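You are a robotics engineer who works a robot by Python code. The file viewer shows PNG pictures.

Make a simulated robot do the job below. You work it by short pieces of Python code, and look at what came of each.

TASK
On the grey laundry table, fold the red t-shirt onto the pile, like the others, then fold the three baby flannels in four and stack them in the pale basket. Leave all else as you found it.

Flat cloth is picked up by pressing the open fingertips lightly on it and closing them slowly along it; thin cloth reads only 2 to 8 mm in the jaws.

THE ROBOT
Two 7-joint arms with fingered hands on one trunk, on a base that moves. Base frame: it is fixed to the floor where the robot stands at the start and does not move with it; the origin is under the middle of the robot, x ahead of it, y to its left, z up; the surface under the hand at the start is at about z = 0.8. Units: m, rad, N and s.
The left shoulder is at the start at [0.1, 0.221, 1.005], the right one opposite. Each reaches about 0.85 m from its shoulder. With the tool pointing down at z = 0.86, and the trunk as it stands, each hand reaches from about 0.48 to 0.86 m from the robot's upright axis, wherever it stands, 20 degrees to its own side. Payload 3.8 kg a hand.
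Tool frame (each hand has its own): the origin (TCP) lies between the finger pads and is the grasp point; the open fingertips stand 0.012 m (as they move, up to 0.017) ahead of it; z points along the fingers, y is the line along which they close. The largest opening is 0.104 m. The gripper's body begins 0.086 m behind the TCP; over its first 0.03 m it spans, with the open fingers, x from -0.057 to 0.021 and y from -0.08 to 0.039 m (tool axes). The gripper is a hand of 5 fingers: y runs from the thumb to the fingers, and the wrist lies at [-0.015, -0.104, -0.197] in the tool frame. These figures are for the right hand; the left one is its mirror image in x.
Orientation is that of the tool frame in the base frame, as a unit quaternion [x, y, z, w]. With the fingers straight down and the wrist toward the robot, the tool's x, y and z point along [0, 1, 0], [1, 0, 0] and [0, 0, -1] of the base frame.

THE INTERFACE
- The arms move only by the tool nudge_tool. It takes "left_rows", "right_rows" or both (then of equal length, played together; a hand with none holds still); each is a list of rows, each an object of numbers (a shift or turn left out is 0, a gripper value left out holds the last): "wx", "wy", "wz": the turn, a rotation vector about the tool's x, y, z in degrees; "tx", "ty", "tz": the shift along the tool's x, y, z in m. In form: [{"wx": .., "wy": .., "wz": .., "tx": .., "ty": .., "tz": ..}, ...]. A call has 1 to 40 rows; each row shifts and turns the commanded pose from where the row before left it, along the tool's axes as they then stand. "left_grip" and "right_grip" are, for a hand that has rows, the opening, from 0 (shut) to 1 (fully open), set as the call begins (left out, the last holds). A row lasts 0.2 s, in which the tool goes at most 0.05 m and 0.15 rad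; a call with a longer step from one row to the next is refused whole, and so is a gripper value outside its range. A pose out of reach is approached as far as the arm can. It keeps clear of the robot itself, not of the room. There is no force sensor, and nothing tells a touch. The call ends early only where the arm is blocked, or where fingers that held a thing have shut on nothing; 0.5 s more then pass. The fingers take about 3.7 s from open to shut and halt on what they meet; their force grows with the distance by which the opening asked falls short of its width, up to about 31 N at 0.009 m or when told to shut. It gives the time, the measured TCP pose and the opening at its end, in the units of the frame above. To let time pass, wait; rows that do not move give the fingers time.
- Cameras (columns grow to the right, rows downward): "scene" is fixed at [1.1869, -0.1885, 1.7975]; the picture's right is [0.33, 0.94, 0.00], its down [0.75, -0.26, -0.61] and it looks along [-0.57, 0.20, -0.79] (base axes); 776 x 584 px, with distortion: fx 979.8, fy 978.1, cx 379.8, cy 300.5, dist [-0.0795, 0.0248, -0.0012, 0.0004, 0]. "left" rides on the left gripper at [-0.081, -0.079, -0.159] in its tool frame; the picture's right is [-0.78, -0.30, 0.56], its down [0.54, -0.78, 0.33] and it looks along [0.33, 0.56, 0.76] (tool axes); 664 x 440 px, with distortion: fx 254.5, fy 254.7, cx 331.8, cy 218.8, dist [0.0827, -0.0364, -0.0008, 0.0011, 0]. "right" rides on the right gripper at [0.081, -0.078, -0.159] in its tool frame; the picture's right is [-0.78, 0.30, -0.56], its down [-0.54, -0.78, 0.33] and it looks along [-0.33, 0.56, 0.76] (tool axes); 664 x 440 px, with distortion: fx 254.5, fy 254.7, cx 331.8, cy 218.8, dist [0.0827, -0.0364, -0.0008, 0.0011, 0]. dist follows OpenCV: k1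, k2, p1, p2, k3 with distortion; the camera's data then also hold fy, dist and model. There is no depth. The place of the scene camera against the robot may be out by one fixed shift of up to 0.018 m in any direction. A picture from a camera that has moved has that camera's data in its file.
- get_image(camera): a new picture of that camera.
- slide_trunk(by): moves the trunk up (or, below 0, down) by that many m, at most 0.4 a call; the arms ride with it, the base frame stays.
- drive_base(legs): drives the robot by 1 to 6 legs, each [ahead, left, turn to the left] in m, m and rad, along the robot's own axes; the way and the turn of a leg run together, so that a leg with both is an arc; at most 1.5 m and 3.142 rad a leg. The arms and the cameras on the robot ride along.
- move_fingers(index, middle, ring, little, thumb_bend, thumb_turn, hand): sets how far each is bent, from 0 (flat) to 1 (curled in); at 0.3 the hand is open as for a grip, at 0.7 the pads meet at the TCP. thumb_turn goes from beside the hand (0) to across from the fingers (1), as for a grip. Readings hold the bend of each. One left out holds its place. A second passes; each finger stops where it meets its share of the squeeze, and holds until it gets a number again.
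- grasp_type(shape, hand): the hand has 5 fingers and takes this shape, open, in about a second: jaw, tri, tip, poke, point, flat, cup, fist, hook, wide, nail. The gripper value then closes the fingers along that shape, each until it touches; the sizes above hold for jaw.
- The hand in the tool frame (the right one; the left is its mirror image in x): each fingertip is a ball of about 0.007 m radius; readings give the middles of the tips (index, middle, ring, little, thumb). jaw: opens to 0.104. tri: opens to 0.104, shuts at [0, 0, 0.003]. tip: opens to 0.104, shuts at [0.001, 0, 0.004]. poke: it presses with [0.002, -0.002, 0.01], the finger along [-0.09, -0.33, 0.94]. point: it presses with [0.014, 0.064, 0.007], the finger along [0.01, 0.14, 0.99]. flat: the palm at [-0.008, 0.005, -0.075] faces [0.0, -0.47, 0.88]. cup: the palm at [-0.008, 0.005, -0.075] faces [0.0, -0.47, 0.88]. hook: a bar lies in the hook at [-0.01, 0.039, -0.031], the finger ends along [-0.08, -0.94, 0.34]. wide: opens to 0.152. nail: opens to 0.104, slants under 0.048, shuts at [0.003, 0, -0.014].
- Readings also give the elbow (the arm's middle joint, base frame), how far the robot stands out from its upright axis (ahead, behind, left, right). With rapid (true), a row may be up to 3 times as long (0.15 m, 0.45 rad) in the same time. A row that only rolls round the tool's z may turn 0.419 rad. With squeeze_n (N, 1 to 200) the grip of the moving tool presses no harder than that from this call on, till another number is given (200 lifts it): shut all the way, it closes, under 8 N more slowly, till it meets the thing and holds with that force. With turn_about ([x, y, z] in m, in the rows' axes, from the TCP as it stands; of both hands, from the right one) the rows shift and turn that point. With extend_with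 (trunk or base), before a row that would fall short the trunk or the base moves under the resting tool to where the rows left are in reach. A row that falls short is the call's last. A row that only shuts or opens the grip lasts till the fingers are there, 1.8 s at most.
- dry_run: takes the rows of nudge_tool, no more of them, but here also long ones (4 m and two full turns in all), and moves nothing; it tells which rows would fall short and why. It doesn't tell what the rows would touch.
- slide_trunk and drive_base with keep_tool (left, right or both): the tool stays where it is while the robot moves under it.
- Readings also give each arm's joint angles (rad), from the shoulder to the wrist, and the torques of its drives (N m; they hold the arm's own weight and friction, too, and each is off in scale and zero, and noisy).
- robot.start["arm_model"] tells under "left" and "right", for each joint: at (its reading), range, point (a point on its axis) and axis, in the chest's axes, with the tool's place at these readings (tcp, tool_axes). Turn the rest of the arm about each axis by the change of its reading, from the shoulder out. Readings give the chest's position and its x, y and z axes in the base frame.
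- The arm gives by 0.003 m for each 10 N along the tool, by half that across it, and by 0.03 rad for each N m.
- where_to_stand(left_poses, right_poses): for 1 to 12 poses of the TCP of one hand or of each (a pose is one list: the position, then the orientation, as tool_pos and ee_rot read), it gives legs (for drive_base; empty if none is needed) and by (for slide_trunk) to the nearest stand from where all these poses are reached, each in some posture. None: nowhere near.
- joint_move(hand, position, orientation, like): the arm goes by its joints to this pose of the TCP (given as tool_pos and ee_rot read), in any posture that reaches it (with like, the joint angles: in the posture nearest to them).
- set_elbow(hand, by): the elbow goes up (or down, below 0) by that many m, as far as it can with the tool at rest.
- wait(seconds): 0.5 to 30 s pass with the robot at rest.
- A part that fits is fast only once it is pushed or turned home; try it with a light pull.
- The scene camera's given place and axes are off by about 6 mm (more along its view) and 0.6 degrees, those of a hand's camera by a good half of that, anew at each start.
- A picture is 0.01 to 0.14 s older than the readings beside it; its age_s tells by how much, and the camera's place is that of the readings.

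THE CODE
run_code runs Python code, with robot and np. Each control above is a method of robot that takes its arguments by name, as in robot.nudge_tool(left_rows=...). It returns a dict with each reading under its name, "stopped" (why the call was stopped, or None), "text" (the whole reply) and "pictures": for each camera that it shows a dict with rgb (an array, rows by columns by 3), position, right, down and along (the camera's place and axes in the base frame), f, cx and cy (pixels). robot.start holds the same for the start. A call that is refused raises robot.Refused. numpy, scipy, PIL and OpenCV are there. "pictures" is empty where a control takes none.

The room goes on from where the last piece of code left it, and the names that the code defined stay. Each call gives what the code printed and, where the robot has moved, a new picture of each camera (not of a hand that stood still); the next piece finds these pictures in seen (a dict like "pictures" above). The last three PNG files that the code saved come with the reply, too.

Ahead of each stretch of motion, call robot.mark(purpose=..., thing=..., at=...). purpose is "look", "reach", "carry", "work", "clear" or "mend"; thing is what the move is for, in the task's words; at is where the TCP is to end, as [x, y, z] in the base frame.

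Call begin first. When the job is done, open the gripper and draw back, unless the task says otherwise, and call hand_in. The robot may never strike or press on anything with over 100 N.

Request:
begin()

```text
The code runs in /workdir/runs/start0.
time_s: 0.0
left_tool_pos: [0.4599, 0.2418, 0.9797]
left_ee_rot: [0.705, 0.71, 0.001, 0.001]
left_gripper_width: 0.1036
left_shape: jaw
left_bend: [0.3, 0.3, 0.3, 0.3, 0.3, 0.97]
left_fingertips: [[-0.0061, 0.0592, 0.0029], [0.0108, 0.0594, 0.0039], [0.0268, 0.0602, -0.0004], [0.0431, 0.0575, -0.0191], [0.0001, -0.0594, 0.0022]]
left_joint angles: [1.721, 1.288, -0.759, 2.302, 1.419, -1.717, 0.92]
left_joint torques: [8.66, 1.23, 5.54, -1.8, -0.62, 0.52, 0.02]
left_elbow: [0.203, 0.496, 1.0089]
right_tool_pos: [0.5119, -0.2077, 0.9638]
right_ee_rot: [0.708, 0.706, 0.002, 0.0]
right_gripper_width: 0.1036
right_shape: jaw
right_bend: [0.3, 0.3, 0.3, 0.3, 0.3, 0.97]
right_fingertips: [[0.0065, 0.0577, 0.0022], [-0.01, 0.059, 0.0041], [-0.0284, 0.0588, 0.0001], [-0.0433, 0.0571, -0.0193], [0.0003, -0.0591, 0.0025]]
right_joint angles: [1.756, 1.093, -0.902, 2.169, 1.262, -1.705, 0.941]
right_joint torques: [11.45, 0.97, 6.14, -1.0, -0.6, 0.37, -0.02]
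right_elbow: [0.2561, -0.47, 1.002]
trunk travel left (down, up): [-0.103, 0.353]
robot x, y, heading: [-0.0005, 0.0031, -0.005]
stands out: [0.59, 0.32, 0.57, 0.54]
chest position: [0.0629, -0.0, 1.0178]
chest axes: [[0.9478, 0.0, -0.3189], [0.0, 1.0, 0.0], [0.3189, 0.0, 0.9478]]
at 0 s; pictures: scene, right, left
```

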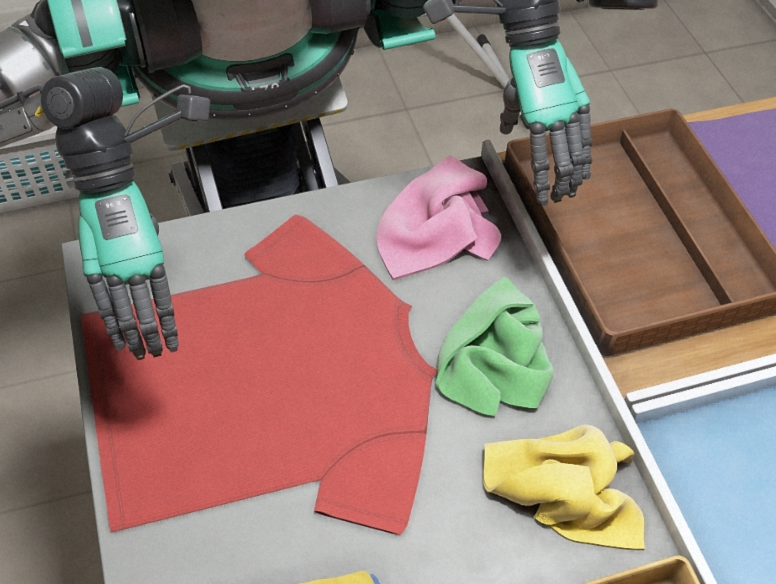

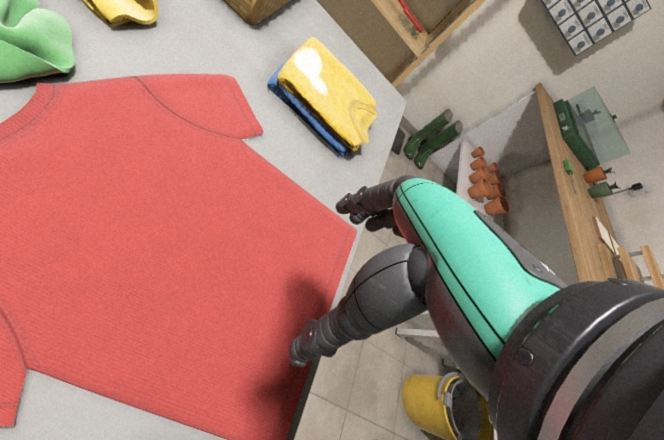

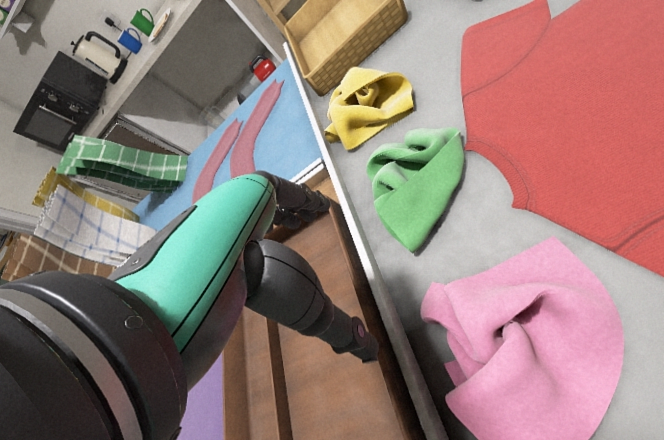

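```python
import numpy as np, cv2, json
from PIL import Image
print(robot.start.keys())
for k,v in robot.start['pictures'].items():
    print(k,{a:(b if a!='rgb' else b.shape) for a,b in v.items()})
print(robot.start['arm_model'])
print(robot.start['text'])
for k,v in robot.start['pictures'].items():
    im=Image.fromarray(v['rgb']); im.resize((im.width*2,im.height*2),Image.LANCZOS).save(f's_{k}.png')
```

```text
dict_keys(['stopped', 'text', 'time_s', 'left_tool_pos', 'left_ee_rot', 'left_gripper_width', 'left_shape', 'left_bend', 'left_fingertips', 'left_joint angles', 'left_joint torques', 'left_elbow', 'right_tool_pos', 'right_ee_rot', 'right_gripper_width', 'right_shape', 'right_bend', 'right_fingertips', 'right_joint angles', 'right_joint torques', 'right_elbow', 'trunk travel left (down, up)', 'robot x, y, heading', 'stands out', 'chest position', 'chest axes', 'pictures', 'arm_model'])
scene {'position': array([ 1.1869, -0.1885,  1.7975]), 'right': array([0.3286, 0.9445, 0.    ]), 'down': array([ 0.7508, -0.2612, -0.6067]), 'along': array([-0.5731,  0.1994, -0.7949]), 'f': 979.8, 'cx': 379.8, 'cy': 300.5, 'fy': 978.1, 'dist': array([-0.0795,  0.0248, -0.0012,  0.0004,  0.    ]), 'model': 'radial', 'age_s': 0.045, 'rgb': (584, 776, 3)}
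right {'position': array([ 0.434 , -0.1276,  1.1223]), 'right': array([ 0.2937, -0.7779,  0.5556]), 'down': array([-0.7758, -0.5336, -0.3368]), 'along': array([ 0.5584, -0.3321, -0.7602]), 'f': 254.5, 'cx': 331.8, 'cy': 218.8, 'fy': 254.7, 'dist': array([ 0.0827, -0.0364, -0.0008,  0.0011,  0.    ]), 'model': 'radial', 'age_s': 0.014, 'rgb': (440, 664, 3)}
left {'position': array([0.3811, 0.1592, 1.1374]), 'right': array([-0.2883, -0.7787, -0.5572]), 'down': array([-0.7796,  0.5287, -0.3356]), 'along': array([ 0.556 ,  0.3377, -0.7596]), 'f': 254.5, 'cx': 331.8, 'cy': 218.8, 'fy': 254.7, 'dist': array([ 0.0827, -0.0364, -0.0008,  0.0011,  0.    ]), 'model': 'radial', 'age_s': 0.037, 'rgb': (440, 664, 3)}
{'left': {'at': [1.72159, 1.28823, -0.75957, 2.30279, 1.41913, -1.7174, 0.91979], 'range': [[-1.15192, 2.96706], [-0.40143, 2.56563], [-2.56563, 2.56563], [0.03491, 2.51327], [-2.86234, 2.86234], [-2.00713, 2.00713], [-3.00197, 3.00197]], 'point': [[0.0396, 0.1521, 0.0002], [0.0396, 0.2211, 0.0002], [0.0638, 0.3052, 0.0039], [0.1362, 0.4958, 0.0366], [0.1762, 0.4308, 0.1144], [0.2255, 0.2558, 0.2436], [0.271, 0.2561, 0.2127]], 'axis': [[0.0, -1.0, 0.0], [-0.1505, 0.0, 0.9886], [-0.2756, -0.9603, -0.042], [0.7921, -0.2022, -0.576], [-0.2209, 0.7847, -0.5792], [-0.4429, -0.6098, -0.6572], [-0.8273, -0.0045, 0.5617]], 'slides': [False, False, False, False, False, False, False], 'tcp': [0.3881, 0.2416, 0.0907], 'tool_axes': [[-0.0065, 1.0, -0.0015], [0.9465, 0.0066, 0.3227], [0.3227, 0.0007, -0.9465]]}, 'right': {'at': [1.7551, 1.09293, -0.90164, 2.16962, 1.26222, -1.70536, 0.94091], 'range': [[-1.15192, 2.96706], [-0.40143, 2.56563], [-2.56563, 2.56563], [0.03491, 2.51327], [-2.86234, 2.86234], [-2.00713, 2.00713], [-3.00197, 3.00197]], 'point': [[0.0396, -0.1521, 0.0002],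 [0.0396, -0.2211, 0.0002], [0.0792, -0.2989, 0.0076], [0.1885, -0.4698, 0.0466], [0.2318, -0.4016, 0.12], [0.2801, -0.2236, 0.2452], [0.3256, -0.2234, 0.2144]], 'axis': [[0.0, -1.0, 0.0], [0.1837, 0.0, -0.983], [0.452, -0.888, 0.0844], [-0.6855, -0.2853, 0.6698], [0.2166, 0.7985, 0.5617], [0.4541, -0.5918, 0.6661], [0.8274, 0.0027, -0.5617]], 'slides': [False, False, False, False, False, False, False], 'tcp': [0.4426, -0.2079, 0.0923], 'tool_axes': [[-0.0004, 1.0, 0.0042], [0.9465, -0.001, 0.3227], [0.3227, 0.0041, -0.9465]]}}
time_s: 0.0
left_tool_pos: [0.4599, 0.2418, 0.9797]
left_ee_rot: [0.705, 0.71, 0.001, 0.001]
left_gripper_width: 0.1036
left_shape: jaw
left_bend: [0.3, 0.3, 0.3, 0.3, 0.3, 0.97]
left_fingertips: [[-0.0061, 0.0592, 0.0029], [0.0108, 0.0594, 0.0039], [0.0268, 0.0602, -0.0004], [0.0431, 0.0575, -0.0191], [0.0001, -0.0594, 0.0022]]
left_joint angles: [1.721, 1.288, -0.759, 2.302, 1.419, -1.717, 0.92]
left_joint torques: [8.66, 1.23, 5.54, -1.8, -0.62, 0.52, 0.02]
left_elbow: [0.203, 0.496, 1.0089]
right_tool_pos: [0.5119, -0.2077, 0.9638]
right_ee_rot: [0.708, 0.706, 0.002, 0.0]
right_gripper_width: 0.1036
right_shape: jaw
right_bend: [0.3, 0.3, 0.3, 0.3, 0.3, 0.97]
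right_fingertips: [[0.0065, 0.0577, 0.0022], [-0.01, 0.059, 0.0041], [-0.0284, 0.0588, 0.0001], [-0.0433, 0.0571, -0.0193], [0.0003, -0.0591, 0.0025]]
right_joint angles: [1.756, 1.093, -0.902, 2.169, 1.262, -1.705, 0.941]
right_joint torques: [11.45, 0.97, 6.14, -1.0, -0.6, 0.37, -0.02]
right_elbow: [0.2561, -0.47, 1.002]
trunk travel left (down, up): [-0.103, 0.353]
robot x, y, heading: [-0.0005, 0.0031, -0.005]
stands out: [0.59, 0.32, 0.57, 0.54]
chest position: [0.0629, -0.0, 1.0178]
chest axes: [[0.9478, 0.0, -0.3189], [0.0, 1.0, 0.0], [0.3189, 0.0, 0.9478]]
at 0 s; pictures: s_scene.png, s_right.png, s_left.png
```

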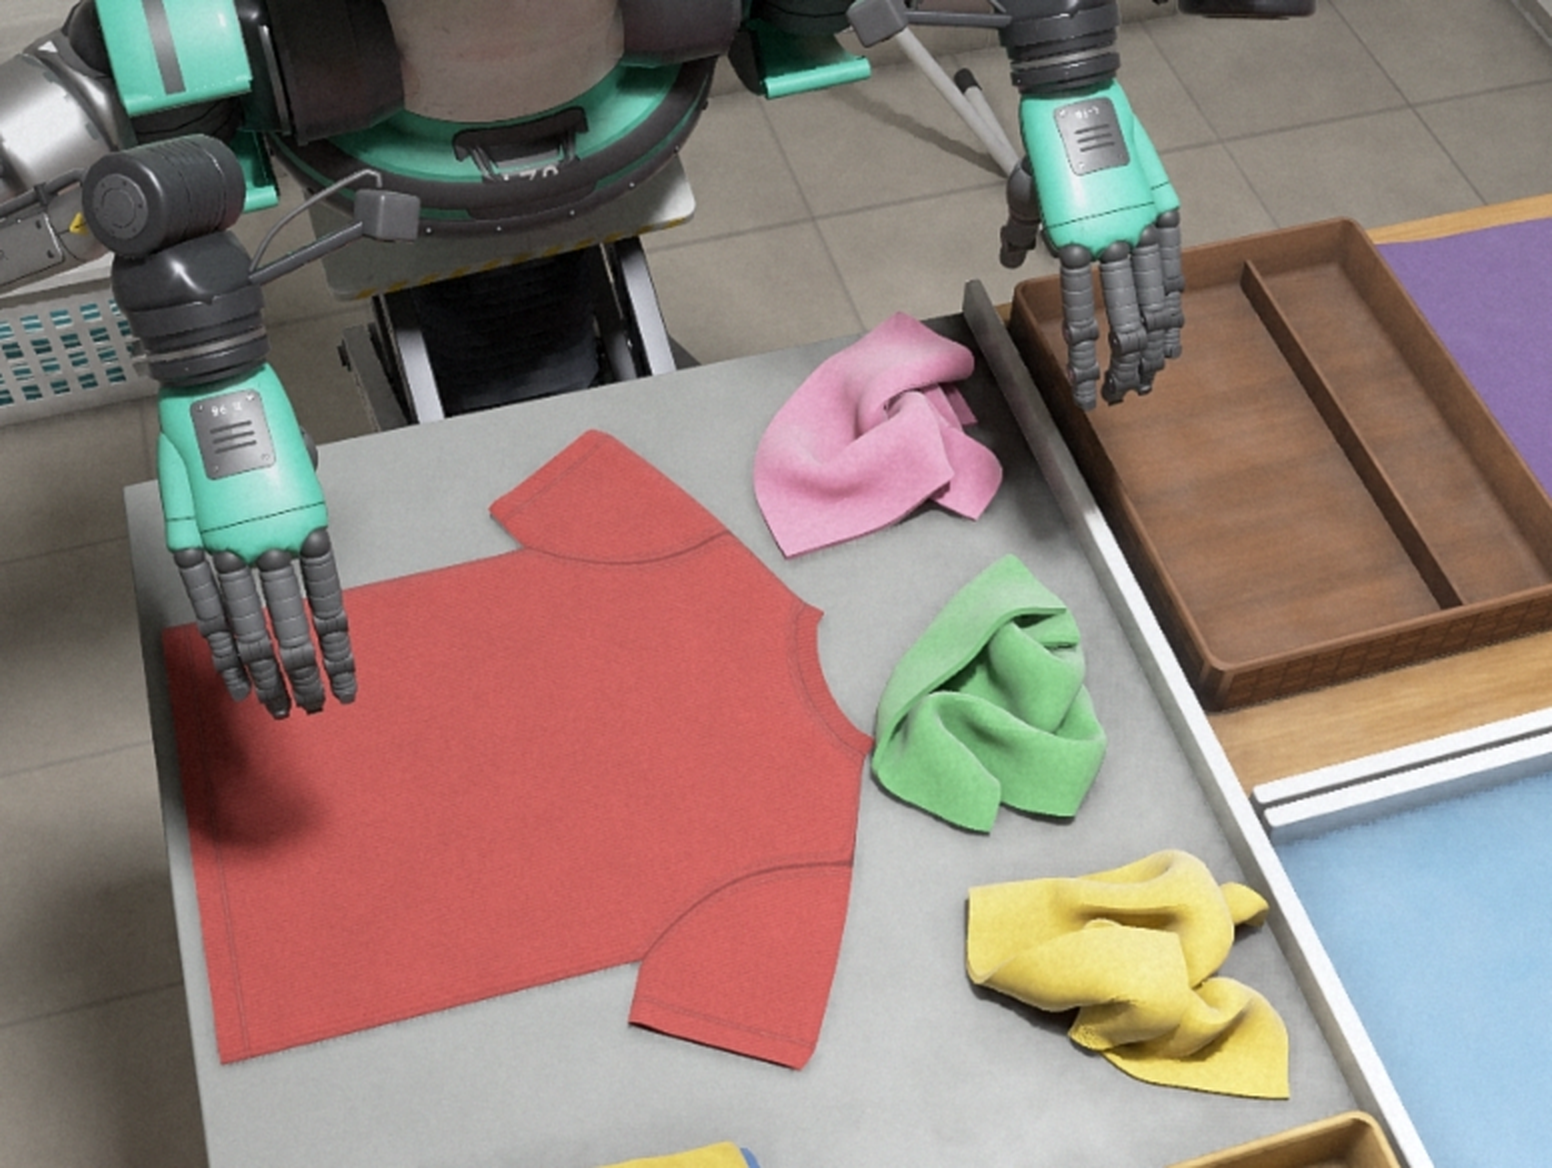

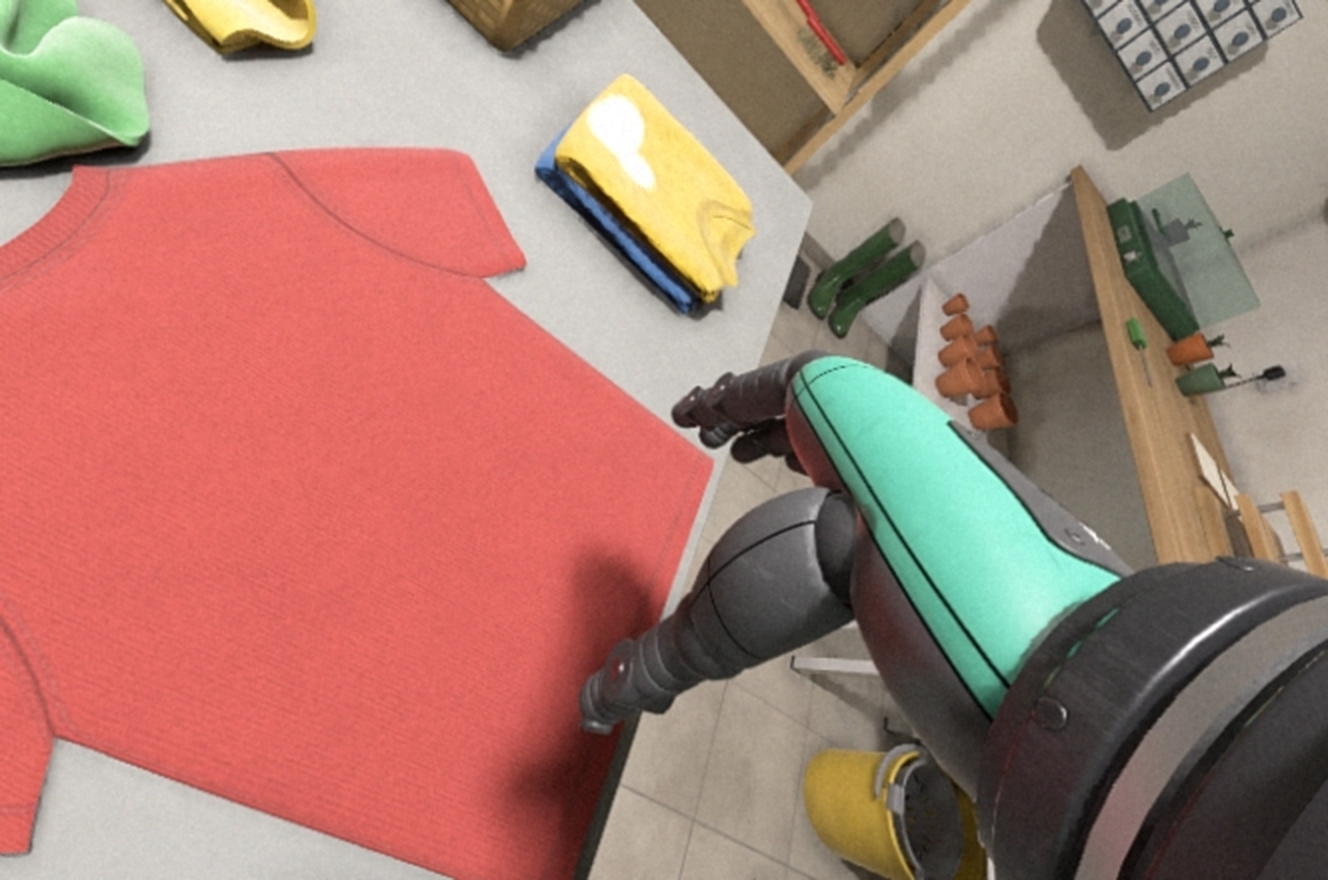

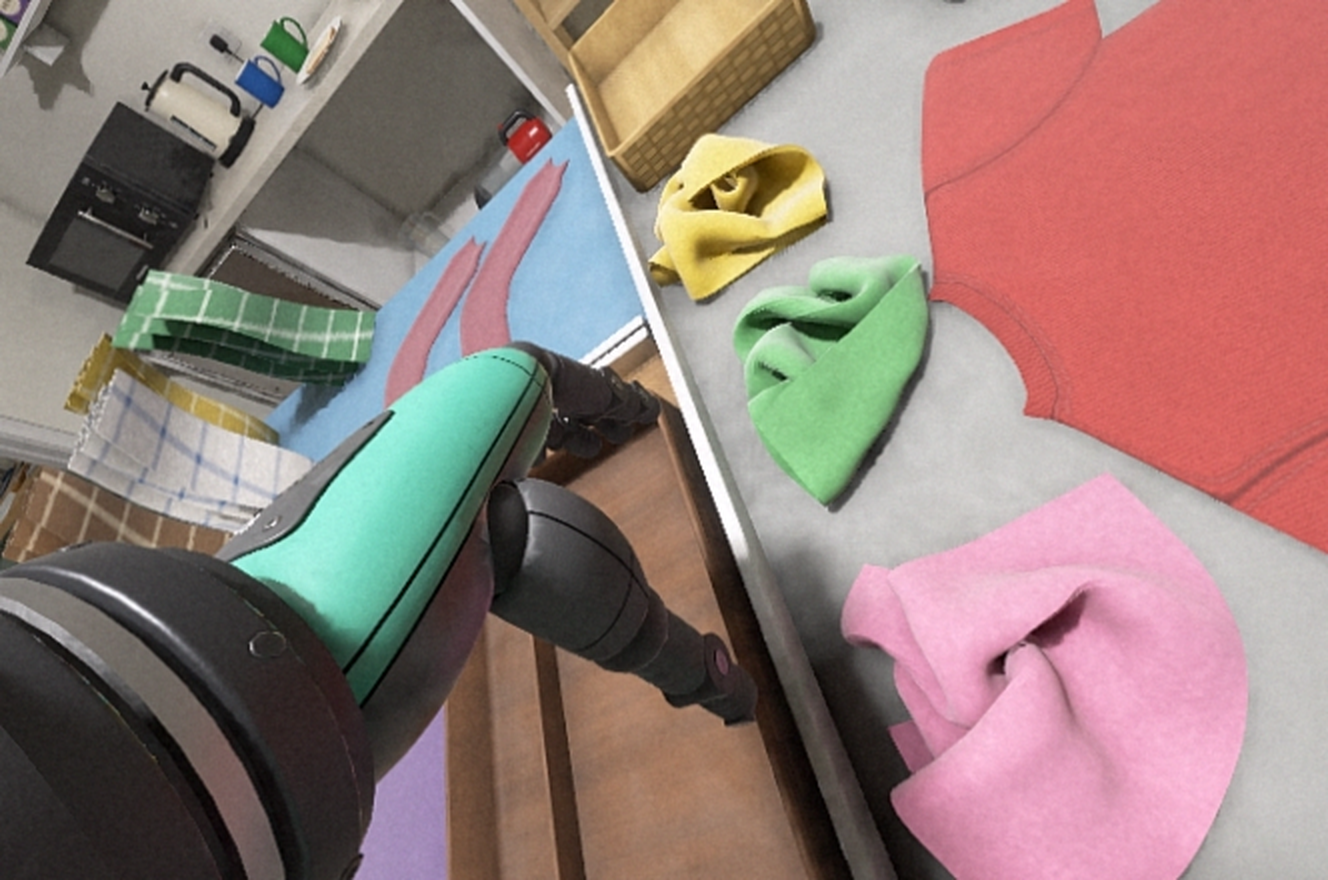

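```python
from scipy.spatial.transform import Rotation as Rot
def K(p): return np.array([[p['f'],0,p['cx']],[0,p.get('fy',p['f']),p['cy']],[0,0,1.]])
def Rc(p): return np.stack([p['right'],p['down'],p['along']],1)
def ray(p,uv):
    n=cv2.undistortPointsIter(np.array(uv,float).reshape(-1,1,2),K(p),np.array(p['dist'],float),None,None,(3,50,1e-9)).reshape(-1,2)
    d=np.c_[n,np.ones(len(n))]@Rc(p).T
    return d/np.linalg.norm(d,axis=1,keepdims=True)
def onz(p,uv,z):
    d=ray(p,uv); o=np.array(p['position']); t=(z-o[2])/d[:,2]
    return o+d*t[:,None]
def proj(p,X):
    X=np.array(X,float).reshape(-1,3); c=(X-np.array(p['position']))@Rc(p)
    x=c[:,0]/c[:,2]; y=c[:,1]/c[:,2]; k1,k2,p1,p2,k3=p['dist']; r2=x*x+y*y
    s=1+k1*r2+k2*r2*r2+k3*r2**3
    xd=x*s+2*p1*x*y+p2*(r2+2*x*x); yd=y*s+p1*(r2+2*y*y)+2*p2*x*y
    uv=np.c_[xd*p['f']+p['cx'],yd*p.get('fy',p['f'])+p['cy']]
    uv[(c[:,2]<=0.01)|(r2>3.0)]=-1e4
    return uv
def tri(*obs):
    A=np.zeros((3,3)); b=np.zeros(3); L=[]
    for p,uv in obs:
        d=ray(p,uv)[0]; o=np.array(p['position']); M=np.eye(3)-np.outer(d,d); A+=M; b+=M@o; L.append((M,o))
    X=np.linalg.solve(A,b)
    return X.round(4),[round(float(np.linalg.norm(M@(X-o))),4) for M,o in L]
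def ortho(p,z,xr=(0.25,1.15),yr=(-0.4,0.4),s=1200,grid=0.05):
    # up in picture = +x, left = +y
    H=int((xr[1]-xr[0])*s); W=int((yr[1]-yr[0])*s)
    xs=xr[1]-np.arange(H)/s; ys=yr[1]-np.arange(W)/s
    Y,X=np.meshgrid(ys,xs)
    uv=proj(p,np.c_[X.ravel(),Y.ravel(),np.full(X.size,z)]).reshape(H,W,2).astype(np.float32)
    im=cv2.remap(p['rgb'],uv[...,0],uv[...,1],cv2.INTER_CUBIC)
    if grid:
        ov=im.copy()
        for x in np.arange(np.ceil(xr[0]/grid)*grid,xr[1],grid):
            r=int(round((xr[1]-x)*s)); cv2.line(ov,(0,r),(W,r),(0,255,255),1)
        for y in np.arange(np.ceil(yr[0]/grid)*grid,yr[1],grid):
            c=int(round((yr[1]-y)*s)); cv2.line(ov,(c,0),(c,H),(0,255,255),1)
        im=cv2.addWeighted(ov,0.3,im,0.7,0)
        for x in np.arange(np.ceil(xr[0]/grid)*grid,xr[1],grid):
            r=int(round((xr[1]-x)*s)); cv2.putText(im,f'{x:.2f}',(2,r-2),0,0.42,(0,0,255),1,cv2.LINE_AA)
        for y in np.arange(np.ceil(yr[0]/grid)*grid,yr[1],grid):
            c=int(round((yr[1]-y)*s)); cv2.putText(im,f'{y:.2f}',(c+2,12),0,0.42,(0,0,255),1,cv2.LINE_AA)
    return im
def save(im,n): Image.fromarray(im).save(n)
def crop(p,box,k=4,n='crop.png'):
    im=Image.fromarray(p['rgb']).crop(box); im=np.array(im.resize((im.width*k,im.height*k),Image.BICUBIC))
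    if n: save(im,n)
    return im
P0=robot.start['pictures']; S,Rr,Lf=P0['scene'],P0['right'],P0['left']
h=lambda a:(a[0]/2-.25,a[1]/2-.25)
print('far hem',tri((S,h((221,1063))),(Rr,h((713,461)))))
print('far sleeve low',tri((S,h((629,1023))),(Rr,h((525,266)))))
print('far sleeve top',tri((S,h((805,1069))),(Rr,h((466,152))),(Lf,h((932,58)))))
print('far armpit',tri((S,h((641,960))),(Rr,h((485,279))),(Lf,h((1102,39)))))
print('far neck',tri((S,h((872,739))),(Rr,h((75,166))),(Lf,h((930,299)))))
print('near neck',tri((S,h((823,612))),(Lf,h((1025,415)))))
print('near armpit',tri((S,h((524,548))),(Rr,h((54,737)))))
print('near sleeve low',tri((S,h((490,511))),(Rr,h((29,853)))))
print('pink corner',tri((S,h((786,556))),(Lf,h((1108,473)))))
for k,p in P0.items(): save(ortho(p,0.8),f'o_{k}.png')
```

```text
far hem (array([ 0.6758, -0.319 ,  0.8056]), [0.0023, 0.0023])
far sleeve low (array([ 0.7247, -0.1047,  0.8079]), [0.001, 0.001])
far sleeve top (array([ 0.7826, -0.0225,  0.8059]), [0.0018, 0.0035, 0.0026])
far armpit (array([ 0.692 , -0.0856,  0.8048]), [0.003, 0.0044, 0.0051])
far neck (array([0.5964, 0.0878, 0.8062]), [0.0029, 0.0043, 0.0022])
near neck (array([0.4952, 0.0947, 0.8088]), [0.0005, 0.0005])
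near armpit (array([ 0.3911, -0.0744,  0.8189]), [0.0023, 0.0023])
near sleeve low (array([ 0.3573, -0.0888,  0.8231]), [0.0033, 0.0033])
pink corner (array([0.449 , 0.0865, 0.8142]), [0.0006, 0.0006])
at 0 s; pictures: o_scene.png, o_right.png, o_left.png
```

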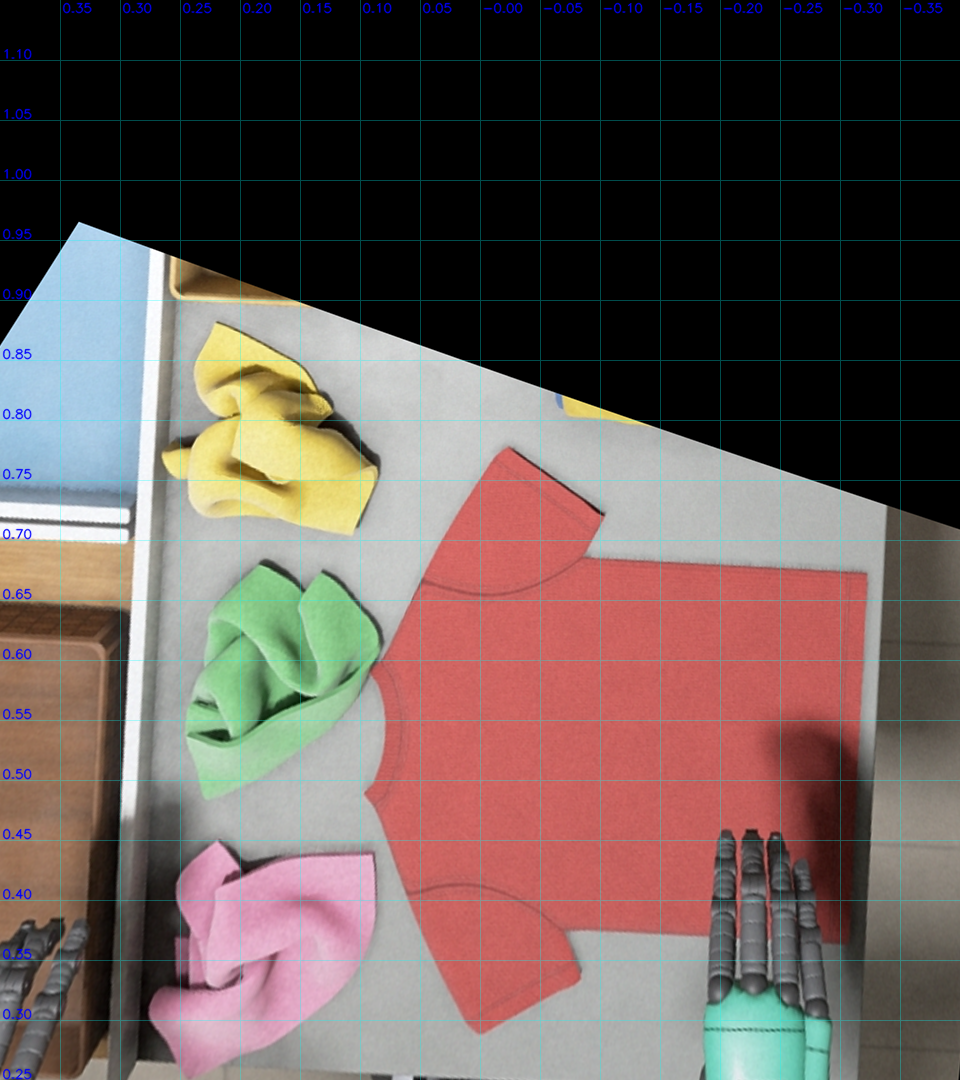

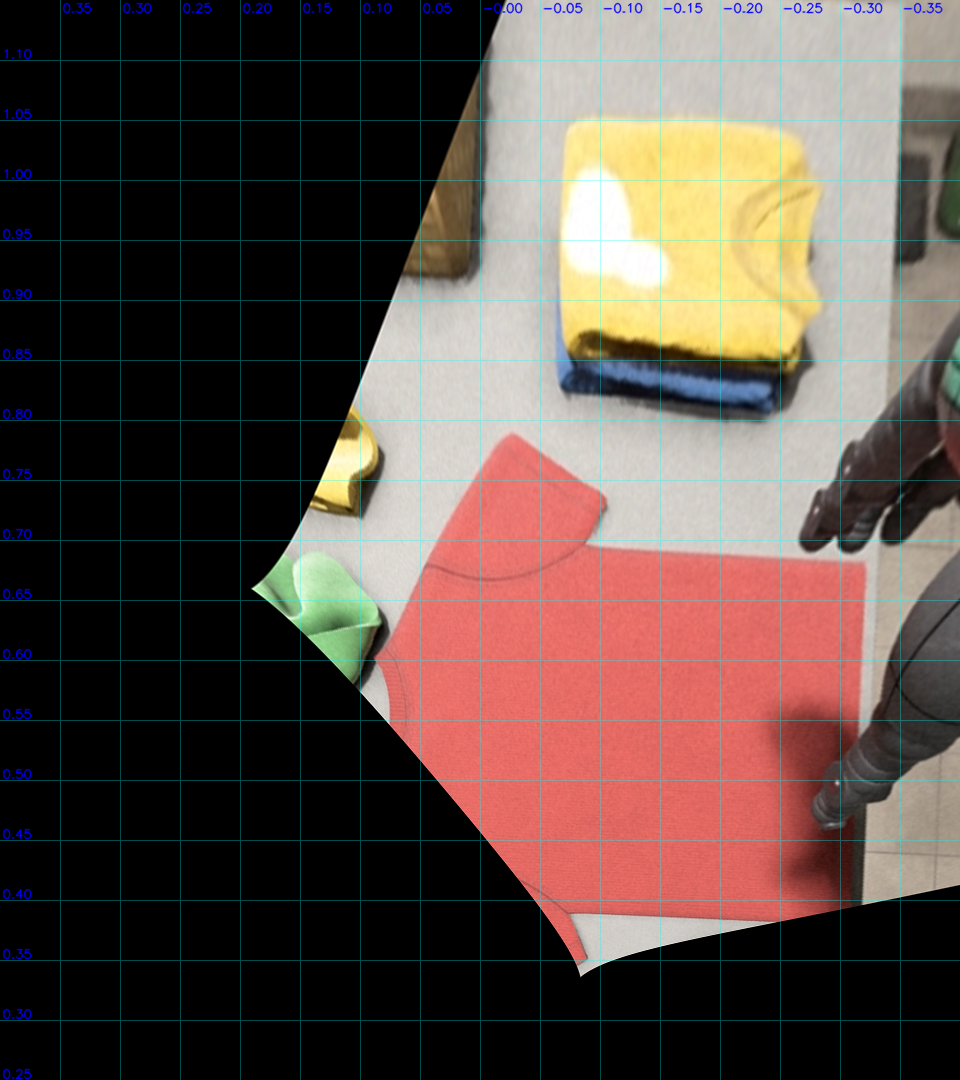

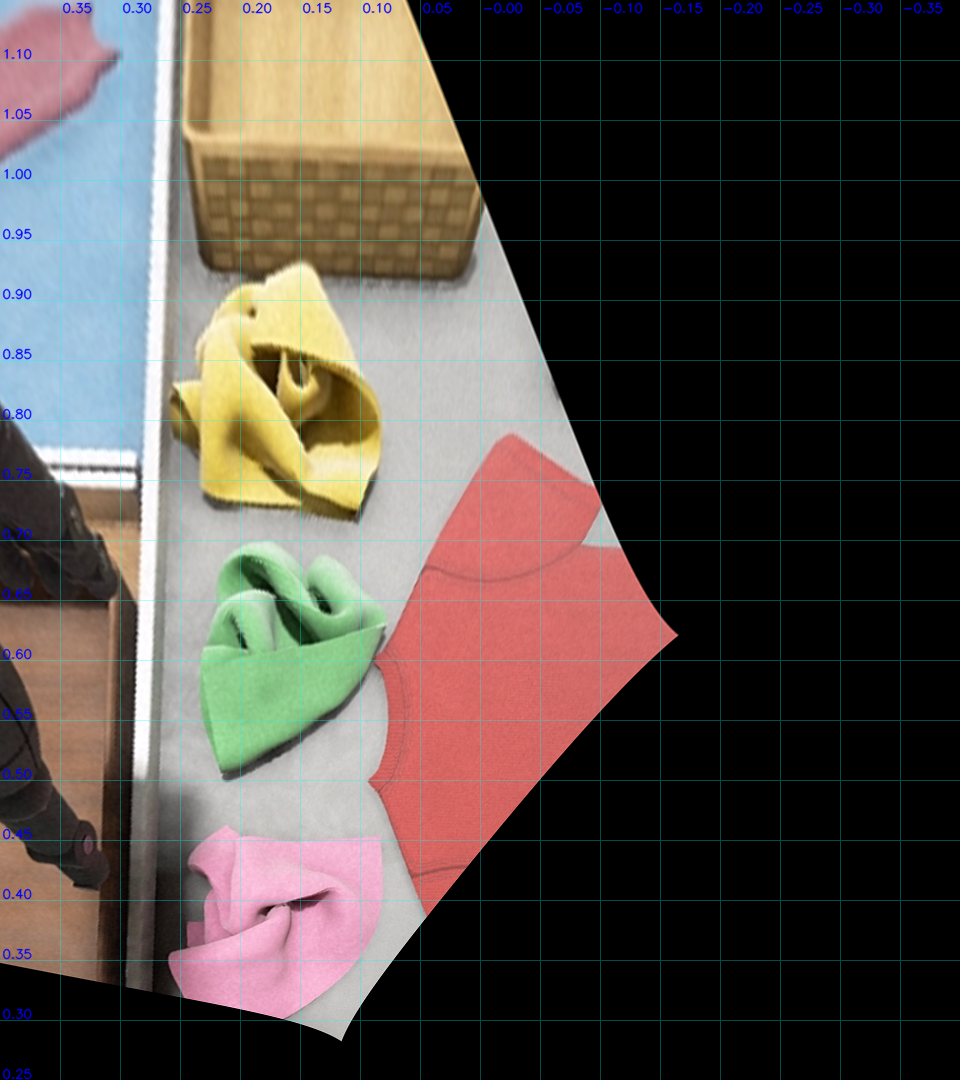

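```python
crop(Rr,(250,20,400,170),7,'c1.png')
crop(Lf,(260,0,430,160),6,'c2.png')
a=ortho(Rr,0.0,(-0.6,2.4),(-2.2,0.8),330,0.25); b=ortho(S,0.0,(-0.6,2.4),(-2.2,0.8),330,0.25)
save(np.hstack([a,b]),'c3.png')
qd=[0.7071,0.7071,0,0]
for nm,kw in dict(pile=dict(right_poses=[[0.9,-0.17,0.86]+qd]),basket=dict(left_poses=[[1.02,0.12,0.84]+qd]),
   near=dict(left_poses=[[0.33,-0.04,0.812]+qd],right_poses=[[0.39,-0.29,0.812]+qd]),
   far=dict(left_poses=[[0.75,-0.05,0.812]+qd],right_poses=[[0.66,-0.29,0.812]+qd])).items():
    try: print(nm,robot.where_to_stand(**kw)['text'])
    except Exception as e: print(nm,e)
```

```text
pile legs: [[0.075, 0.0, 0.0], [0.0, 0.0, 0.524]]
by: 0.0
basket legs: [[0.6, -0.525, 0.0]]
by: 0.0
near legs: []
by: 0.1
far legs: [[0.0, -0.075, 0.0], [0.0, 0.0, -0.262]]
by: -0.1
at 0 s; pictures: scene, c1.png, c2.png, c3.png
```

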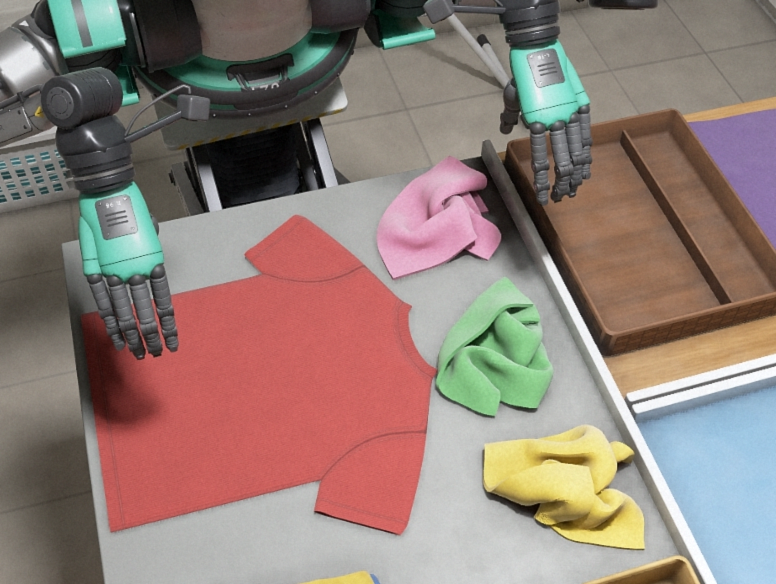

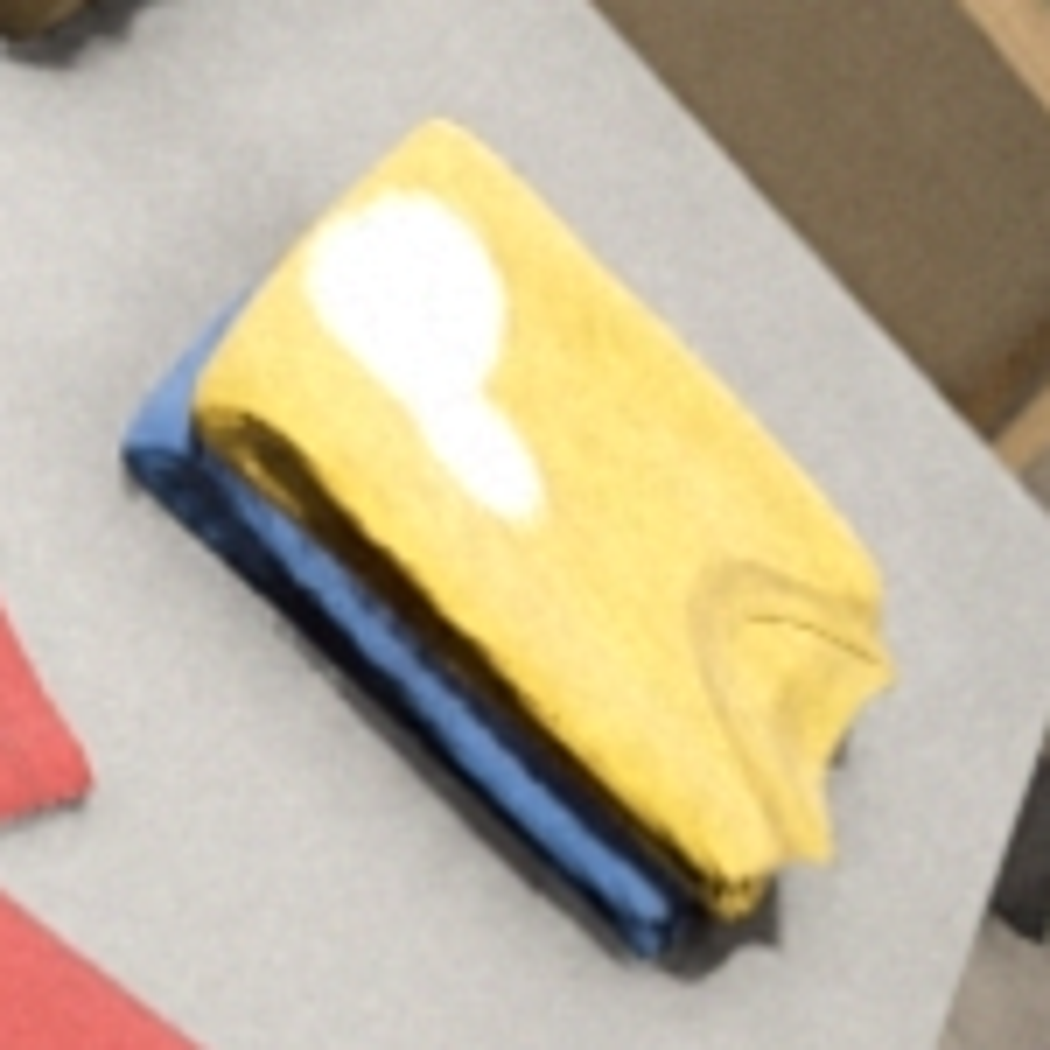

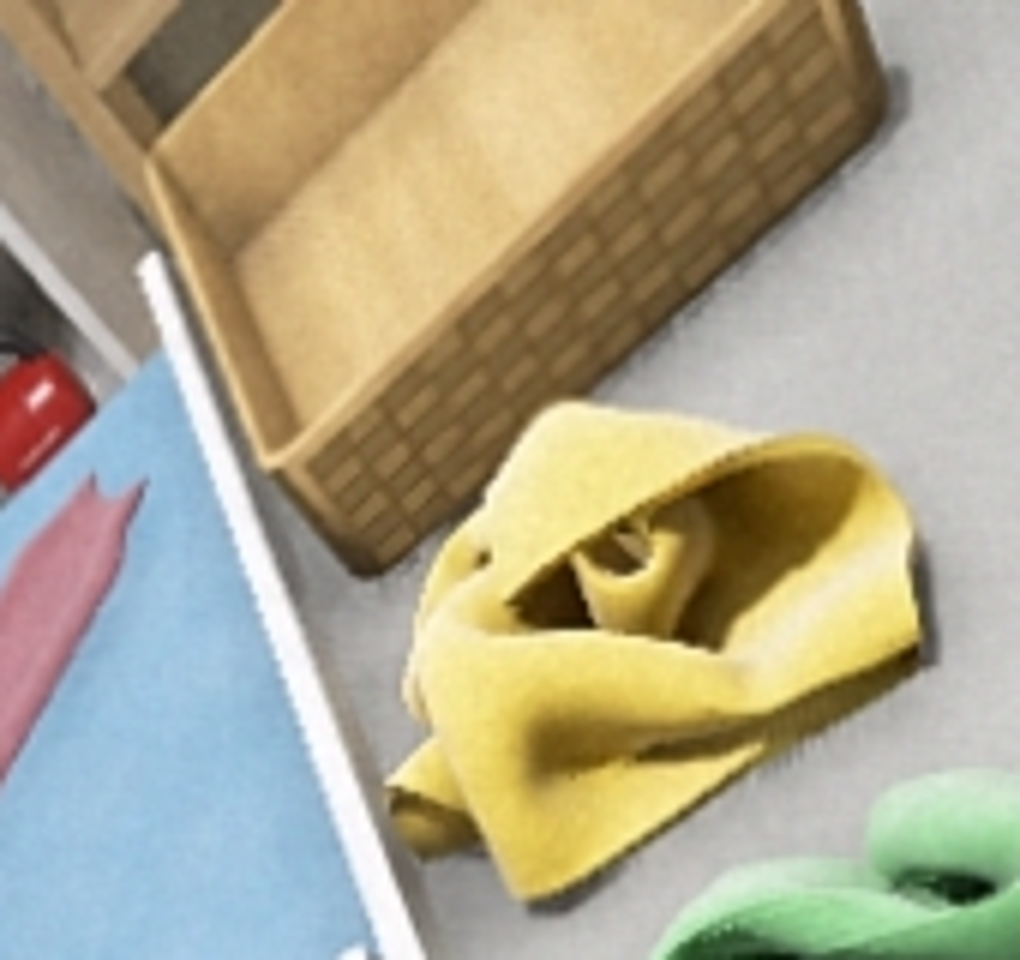

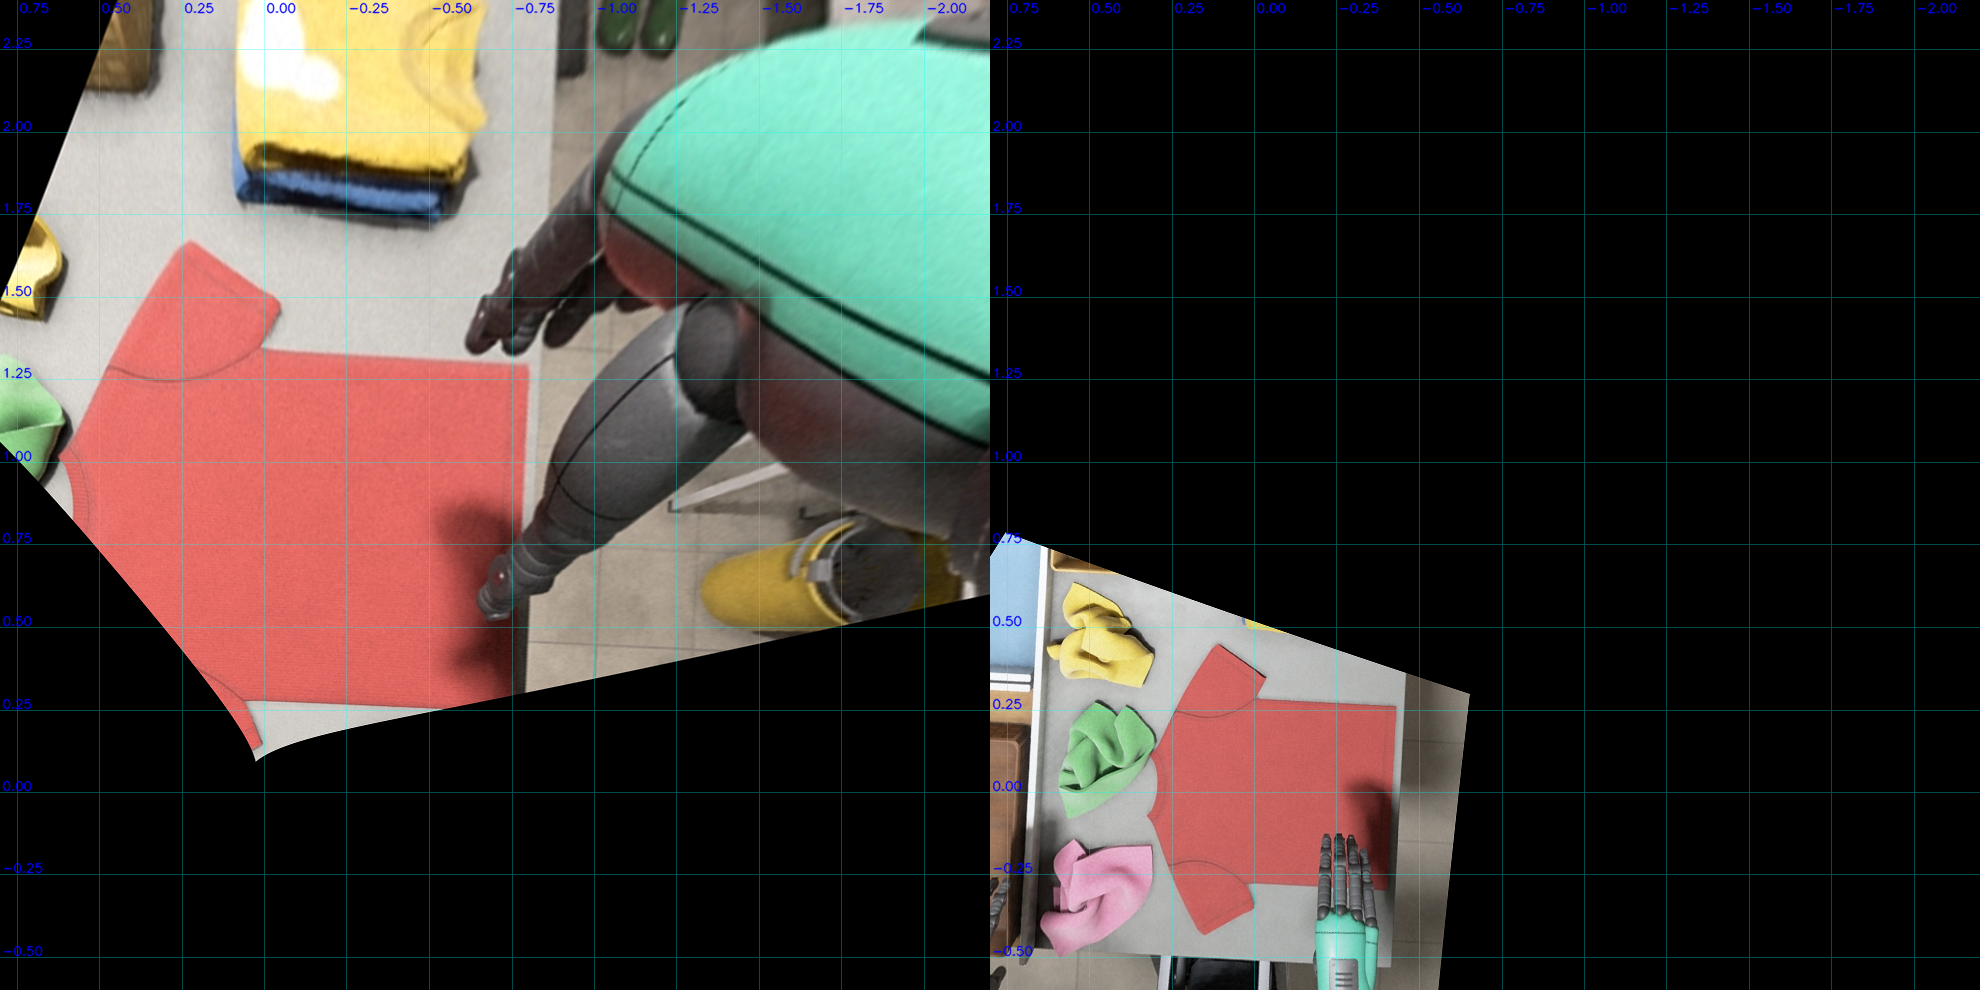

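```python
from scipy.optimize import least_squares
AM=robot.start['arm_model']
ST=dict(robot.start)
def chest(st=None):
    st=st or ST
    return np.array(st['chest position']),np.array(st['chest axes']).T
def rotm(a,t):
    x,y,z=a; c,s=np.cos(t),np.sin(t); C=1-c
    return np.array([[c+x*x*C,x*y*C-z*s,x*z*C+y*s],[y*x*C+z*s,c+y*y*C,y*z*C-x*s],[z*x*C-y*s,z*y*C+x*s,c+z*z*C]])
AMn={h_:dict(at=np.array(m['at']),pt=np.array(m['point']),ax=np.array(m['axis'])/np.linalg.norm(m['axis'],axis=1,keepdims=True),tcp=np.array(m['tcp']),R=Rot.from_matrix(np.array(m['tool_axes']).T).as_matrix(),rng=np.array(m['range'])) for h_,m in AM.items()}
def fk(hand,q,ch=None,full=False):
    m=AMn[hand]; cp,cR=ch or chest()
    R=cR.copy(); t=cp.copy(); pts=[];axs=[]
    for i in range(7):
        pts.append(R@m['pt'][i]+t); axs.append(R@m['ax'][i])
        Ri=rotm(m['ax'][i],q[i]-m['at'][i]); ti=m['pt'][i]-Ri@m['pt'][i]
        t=R@ti+t; R=R@Ri
    if full: return R@m['tcp']+t,R@m['R'],np.array(pts),np.array(axs)
    return R@m['tcp']+t,R@m['R']
def ik(hand,p,R,q0=None,ch=None,it=80,mg=0.04):
    m=AMn[hand]; q=np.array(m['at'] if q0 is None else q0,float); lo=m['rng'][:,0]+mg; hi=m['rng'][:,1]-mg
    for k in range(it):
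        P,Q,pts,axs=fk(hand,q,ch,True)
        e=np.r_[p-P,0.3*Rot.from_matrix(R@Q.T).as_rotvec()]
        if np.linalg.norm(e)<3e-4: break
        J=np.vstack([np.cross(axs,P-pts).T,0.3*axs.T])
        free=np.ones(7,bool)
        for _ in range(3):
            Jf=J*free
            dq=Jf.T@np.linalg.solve(Jf@Jf.T+4e-4*np.eye(6),e)
            bad=((q<=lo+1e-6)&(dq<0))|((q>=hi-1e-6)&(dq>0))
            if not (bad&free).any(): break
            free&=~bad
        n=np.abs(dq).max()
        if n>0.25: dq*=0.25/n
        q=np.clip(q+dq,lo,hi)
    return q,np.linalg.norm(e)
R0=np.array([[0,1,0],[1,0,0],[0,0,-1.]]).T
def ori(yaw=0,pitch=0,roll=0):
    # yaw about base z; pitch>0: fingertips lean toward tool +y (away from the wrist side); roll about tool y
    return Rot.from_euler('z',yaw,degrees=True).as_matrix()@R0@Rot.from_euler('x',-pitch,degrees=True).as_matrix()@Rot.from_euler('y',roll,degrees=True).as_matrix()
print(ori(0,20)[:,2],ori(0,0,20)[:,2])
for hd in('left','right'):
    print(fk(hd,ST[hd+'_joint angles'])[0],ST[hd+'_tool_pos'])
def rmap(hd,R,z=0.812,ch=None,xs=np.arange(0.95,0.2,-0.05),ys=np.arange(0.4,-0.45,-0.05)):
    print('     ',' '.join(f'{int(round(y*100)):3d}' for y in ys))
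    for x in xs:
        print(f'{x:.2f} ',' '.join('  #' if ik(hd,np.array([x,y,z]),R,ch=ch)[1]<1e-3 else '  .' for y in ys))
for yaw in (0,-30,-60):
    print('left yaw',yaw); rmap('left',ori(yaw))
```

```text
[ 0.34202014  0.         -0.93969262] [ 0.          0.34202014 -0.93969262]
[0.45989292 0.24161151 0.98009516] [0.4599, 0.2418, 0.9797]
[ 0.51206347 -0.20801146  0.96444303] [0.5119, -0.2077, 0.9638]
left yaw 0
       40  35  30  25  20  15  10   5   0  -5 -10 -15 -20 -25 -30 -35 -40
0.95    .   .   .   .   .   .   .   .   .   .   .   .   .   .   .   .   .
0.90    .   .   .   .   .   .   .   .   .   .   .   .   .   .   .   .   .
0.85    .   .   .   .   .   .   .   .   .   .   .   .   .   .   .   .   .
0.80    .   #   #   #   #   #   #   #   .   .   .   .   .   .   .   .   .
0.75    #   #   #   #   #   #   #   #   #   #   .   .   .   .   .   .   .
0.70    #   #   #   #   #   #   #   #   #   #   #   #   .   .   .   .   .
0.65    #   #   #   #   #   #   #   #   #   #   #   #   #   .   .   .   .
0.60    #   #   #   #   #   #   #   #   #   #   #   #   #   .   .   .   .
0.55    #   #   #   #   #   #   #   #   #   #   #   #   #   .   .   .   .
0.50    #   #   #   #   #   #   #   #   #   #   #   #   #   #   .   .   .
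0.45    #   #   #   .   .   .   #   #   #   #   #   #   #   #   .   .   .
0.40    #   .   .   .   .   .   .   .   #   #   #   #   #   .   .   .   .
0.35    .   .   .   .   .   .   .   .   .   #   #   #   #   .   .   .   .
0.30    .   .   .   .   .   .   .   .   .   #   #   #   #   .   .   .   .
0.25    .   .   .   .   .   .   .   .   .   .   #   #   .   .   .   .   .
left yaw -30
       40  35  30  25  20  15  10   5   0  -5 -10 -15 -20 -25 -30 -35 -40
0.95    .   .   .   .   .   .   .   .   .   .   .   .   .   .   .   .   .
0.90    .   .   .   .   .   .   .   .   .   .   .   .   .   .   .   .   .
0.85    .   .   .   .   .   .   .   .   .   .   .   .   .   .   .   .   .
0.80    .   .   .   #   #   #   #   .   .   .   .   .   .   .   .   .   .
0.75    #   #   #   #   #   #   #   #   #   #   #   .   .   .   .   .   .
0.70    #   #   #   #   #   #   #   #   #   #   #   #   .   .   .   .   .
0.65    #   #   #   #   #   #   #   #   #   #   #   #   #   .   .   .   .
0.60    #   #   #   #   #   #   #   #   #   #   #   #   #   #   .   .   .
0.55    #   #   #   #   #   #   #   #   #   #   #   #   #   #   .   .   .
0.50    #   #   #   #   #   #   #   #   #   #   #   #   #   #   #   .   .
0.45    #   #   #   #   #   #   #   #   #   #   #   #   #   #   #   .   .
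0.40    #   #   #   .   .   .   .   .   #   #   #   #   #   #   #   .   .
0.35    #   .   .   .   .   .   .   .   .   #   #   #   #   #   .   .   .
0.30    #   .   .   .   .   .   .   .   .   .   #   #   #   #   .   .   .
0.25    .   .   .   .   .   .   .   .   .   .   #   #   #   .   .   .   .
left yaw -60
       40  35  30  25  20  15  10   5   0  -5 -10 -15 -20 -25 -30 -35 -40
0.95    .   .   .   .   .   .   .   .   .   .   .   .   .   .   .   .   .
0.90    .   .   .   .   .   .   .   .   .   .   .   .   .   .   .   .   .
0.85    .   .   .   .   .   .   .   .   .   .   .   .   .   .   .   .   .
0.80    .   .   .   .   .   .   .   .   .   .   .   .   .   .   .   .   .
0.75    .   .   .   #   #   #   #   #   #   .   .   .   .   .   .   .   .
0.70    .   #   #   #   #   #   #   #   #   #   #   #   .   .   .   .   .
0.65    #   #   #   #   #   #   #   #   #   #   #   #   #   .   .   .   .
0.60    #   #   #   #   #   #   #   #   #   #   #   #   #   #   .   .   .
0.55    #   #   #   #   #   #   #   #   #   #   #   #   #   #   #   .   .
0.50    #   #   #   #   #   #   #   #   #   #   #   #   #   #   #   .   .
0.45    #   #   #   #   #   #   #   #   #   #   #   #   #   #   #   .   .
0.40    #   #   #   #   #   #   #   #   #   #   #   #   #   #   #   .   .
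0.35    #   #   #   .   .   .   .   .   .   #   #   #   #   #   #   .   .
0.30    #   #   .   .   .   .   .   .   .   .   #   #   #   #   #   .   .
0.25    #   .   .   .   .   .   .   .   .   .   .   #   #   #   #   .   .
at 0 s; pictures: none, as the robot has not moved
```

```python
def pose(hd,st=None):
    st=st or ST
    return np.array(st[hd+'_tool_pos'],float),Rot.from_quat(st[hd+'_ee_rot']).as_matrix()
def tips(hd,st=None):
    st=st or ST; p,R=pose(hd,st); return np.array(st[hd+'_fingertips'])@R.T+p
def draw(p,X,box,k=6,col=(0,255,0),r=3):
    im=crop(p,box,k,None)
    for u,v in proj(p,X): cv2.circle(im,(int((u+.5-box[0])*k),int((v+.5-box[1])*k)),r,col,-1)
    return im
a=draw(S,tips('right'),(90,270,200,380),7); b=draw(S,tips('left'),(490,110,600,220),7)
save(np.hstack([a,b]),'c1.png')
a=draw(Rr,tips('right'),(270,170,470,390),4); b=draw(Lf,tips('left'),(230,160,430,380),4)
save(np.hstack([a,b]),'c2.png')
print(tri((Rr,h((466,152))),(Lf,h((932,58)))),tri((Rr,h((485,279))),(Lf,h((1102,39)))),tri((Rr,h((75,166))),(Lf,h((930,299)))),tri((Rr,h((268,154))),(Lf,h((925,193)))))
for nm,p,uv in [('white basket',S,(40,207)),('white basket',S,(75,195)),('pole',S,(505,85)),('leg',Rr,(397,334)),('bucket',Rr,(403,385))]:
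    print(nm,onz(p,uv,0.0).round(2))
```

```text
(array([ 0.7911, -0.0236,  0.7988]), [0.0004, 0.0004]) (array([ 0.703 , -0.0883,  0.7931]), [0.0003, 0.0003]) (array([0.6012, 0.0884, 0.7989]), [0.0011, 0.0011]) (array([0.679 , 0.0459, 0.7992]), [0.0004, 0.0004])
white basket [[-0.67 -0.45  0.  ]]
white basket [[-0.68 -0.36  0.  ]]
pole [[-0.71  0.84 -0.  ]]
leg [[ 0.85 -1.24  0.  ]]
bucket [[ 0.63 -1.33  0.  ]]
at 0 s; pictures: c1.png, c2.png
```

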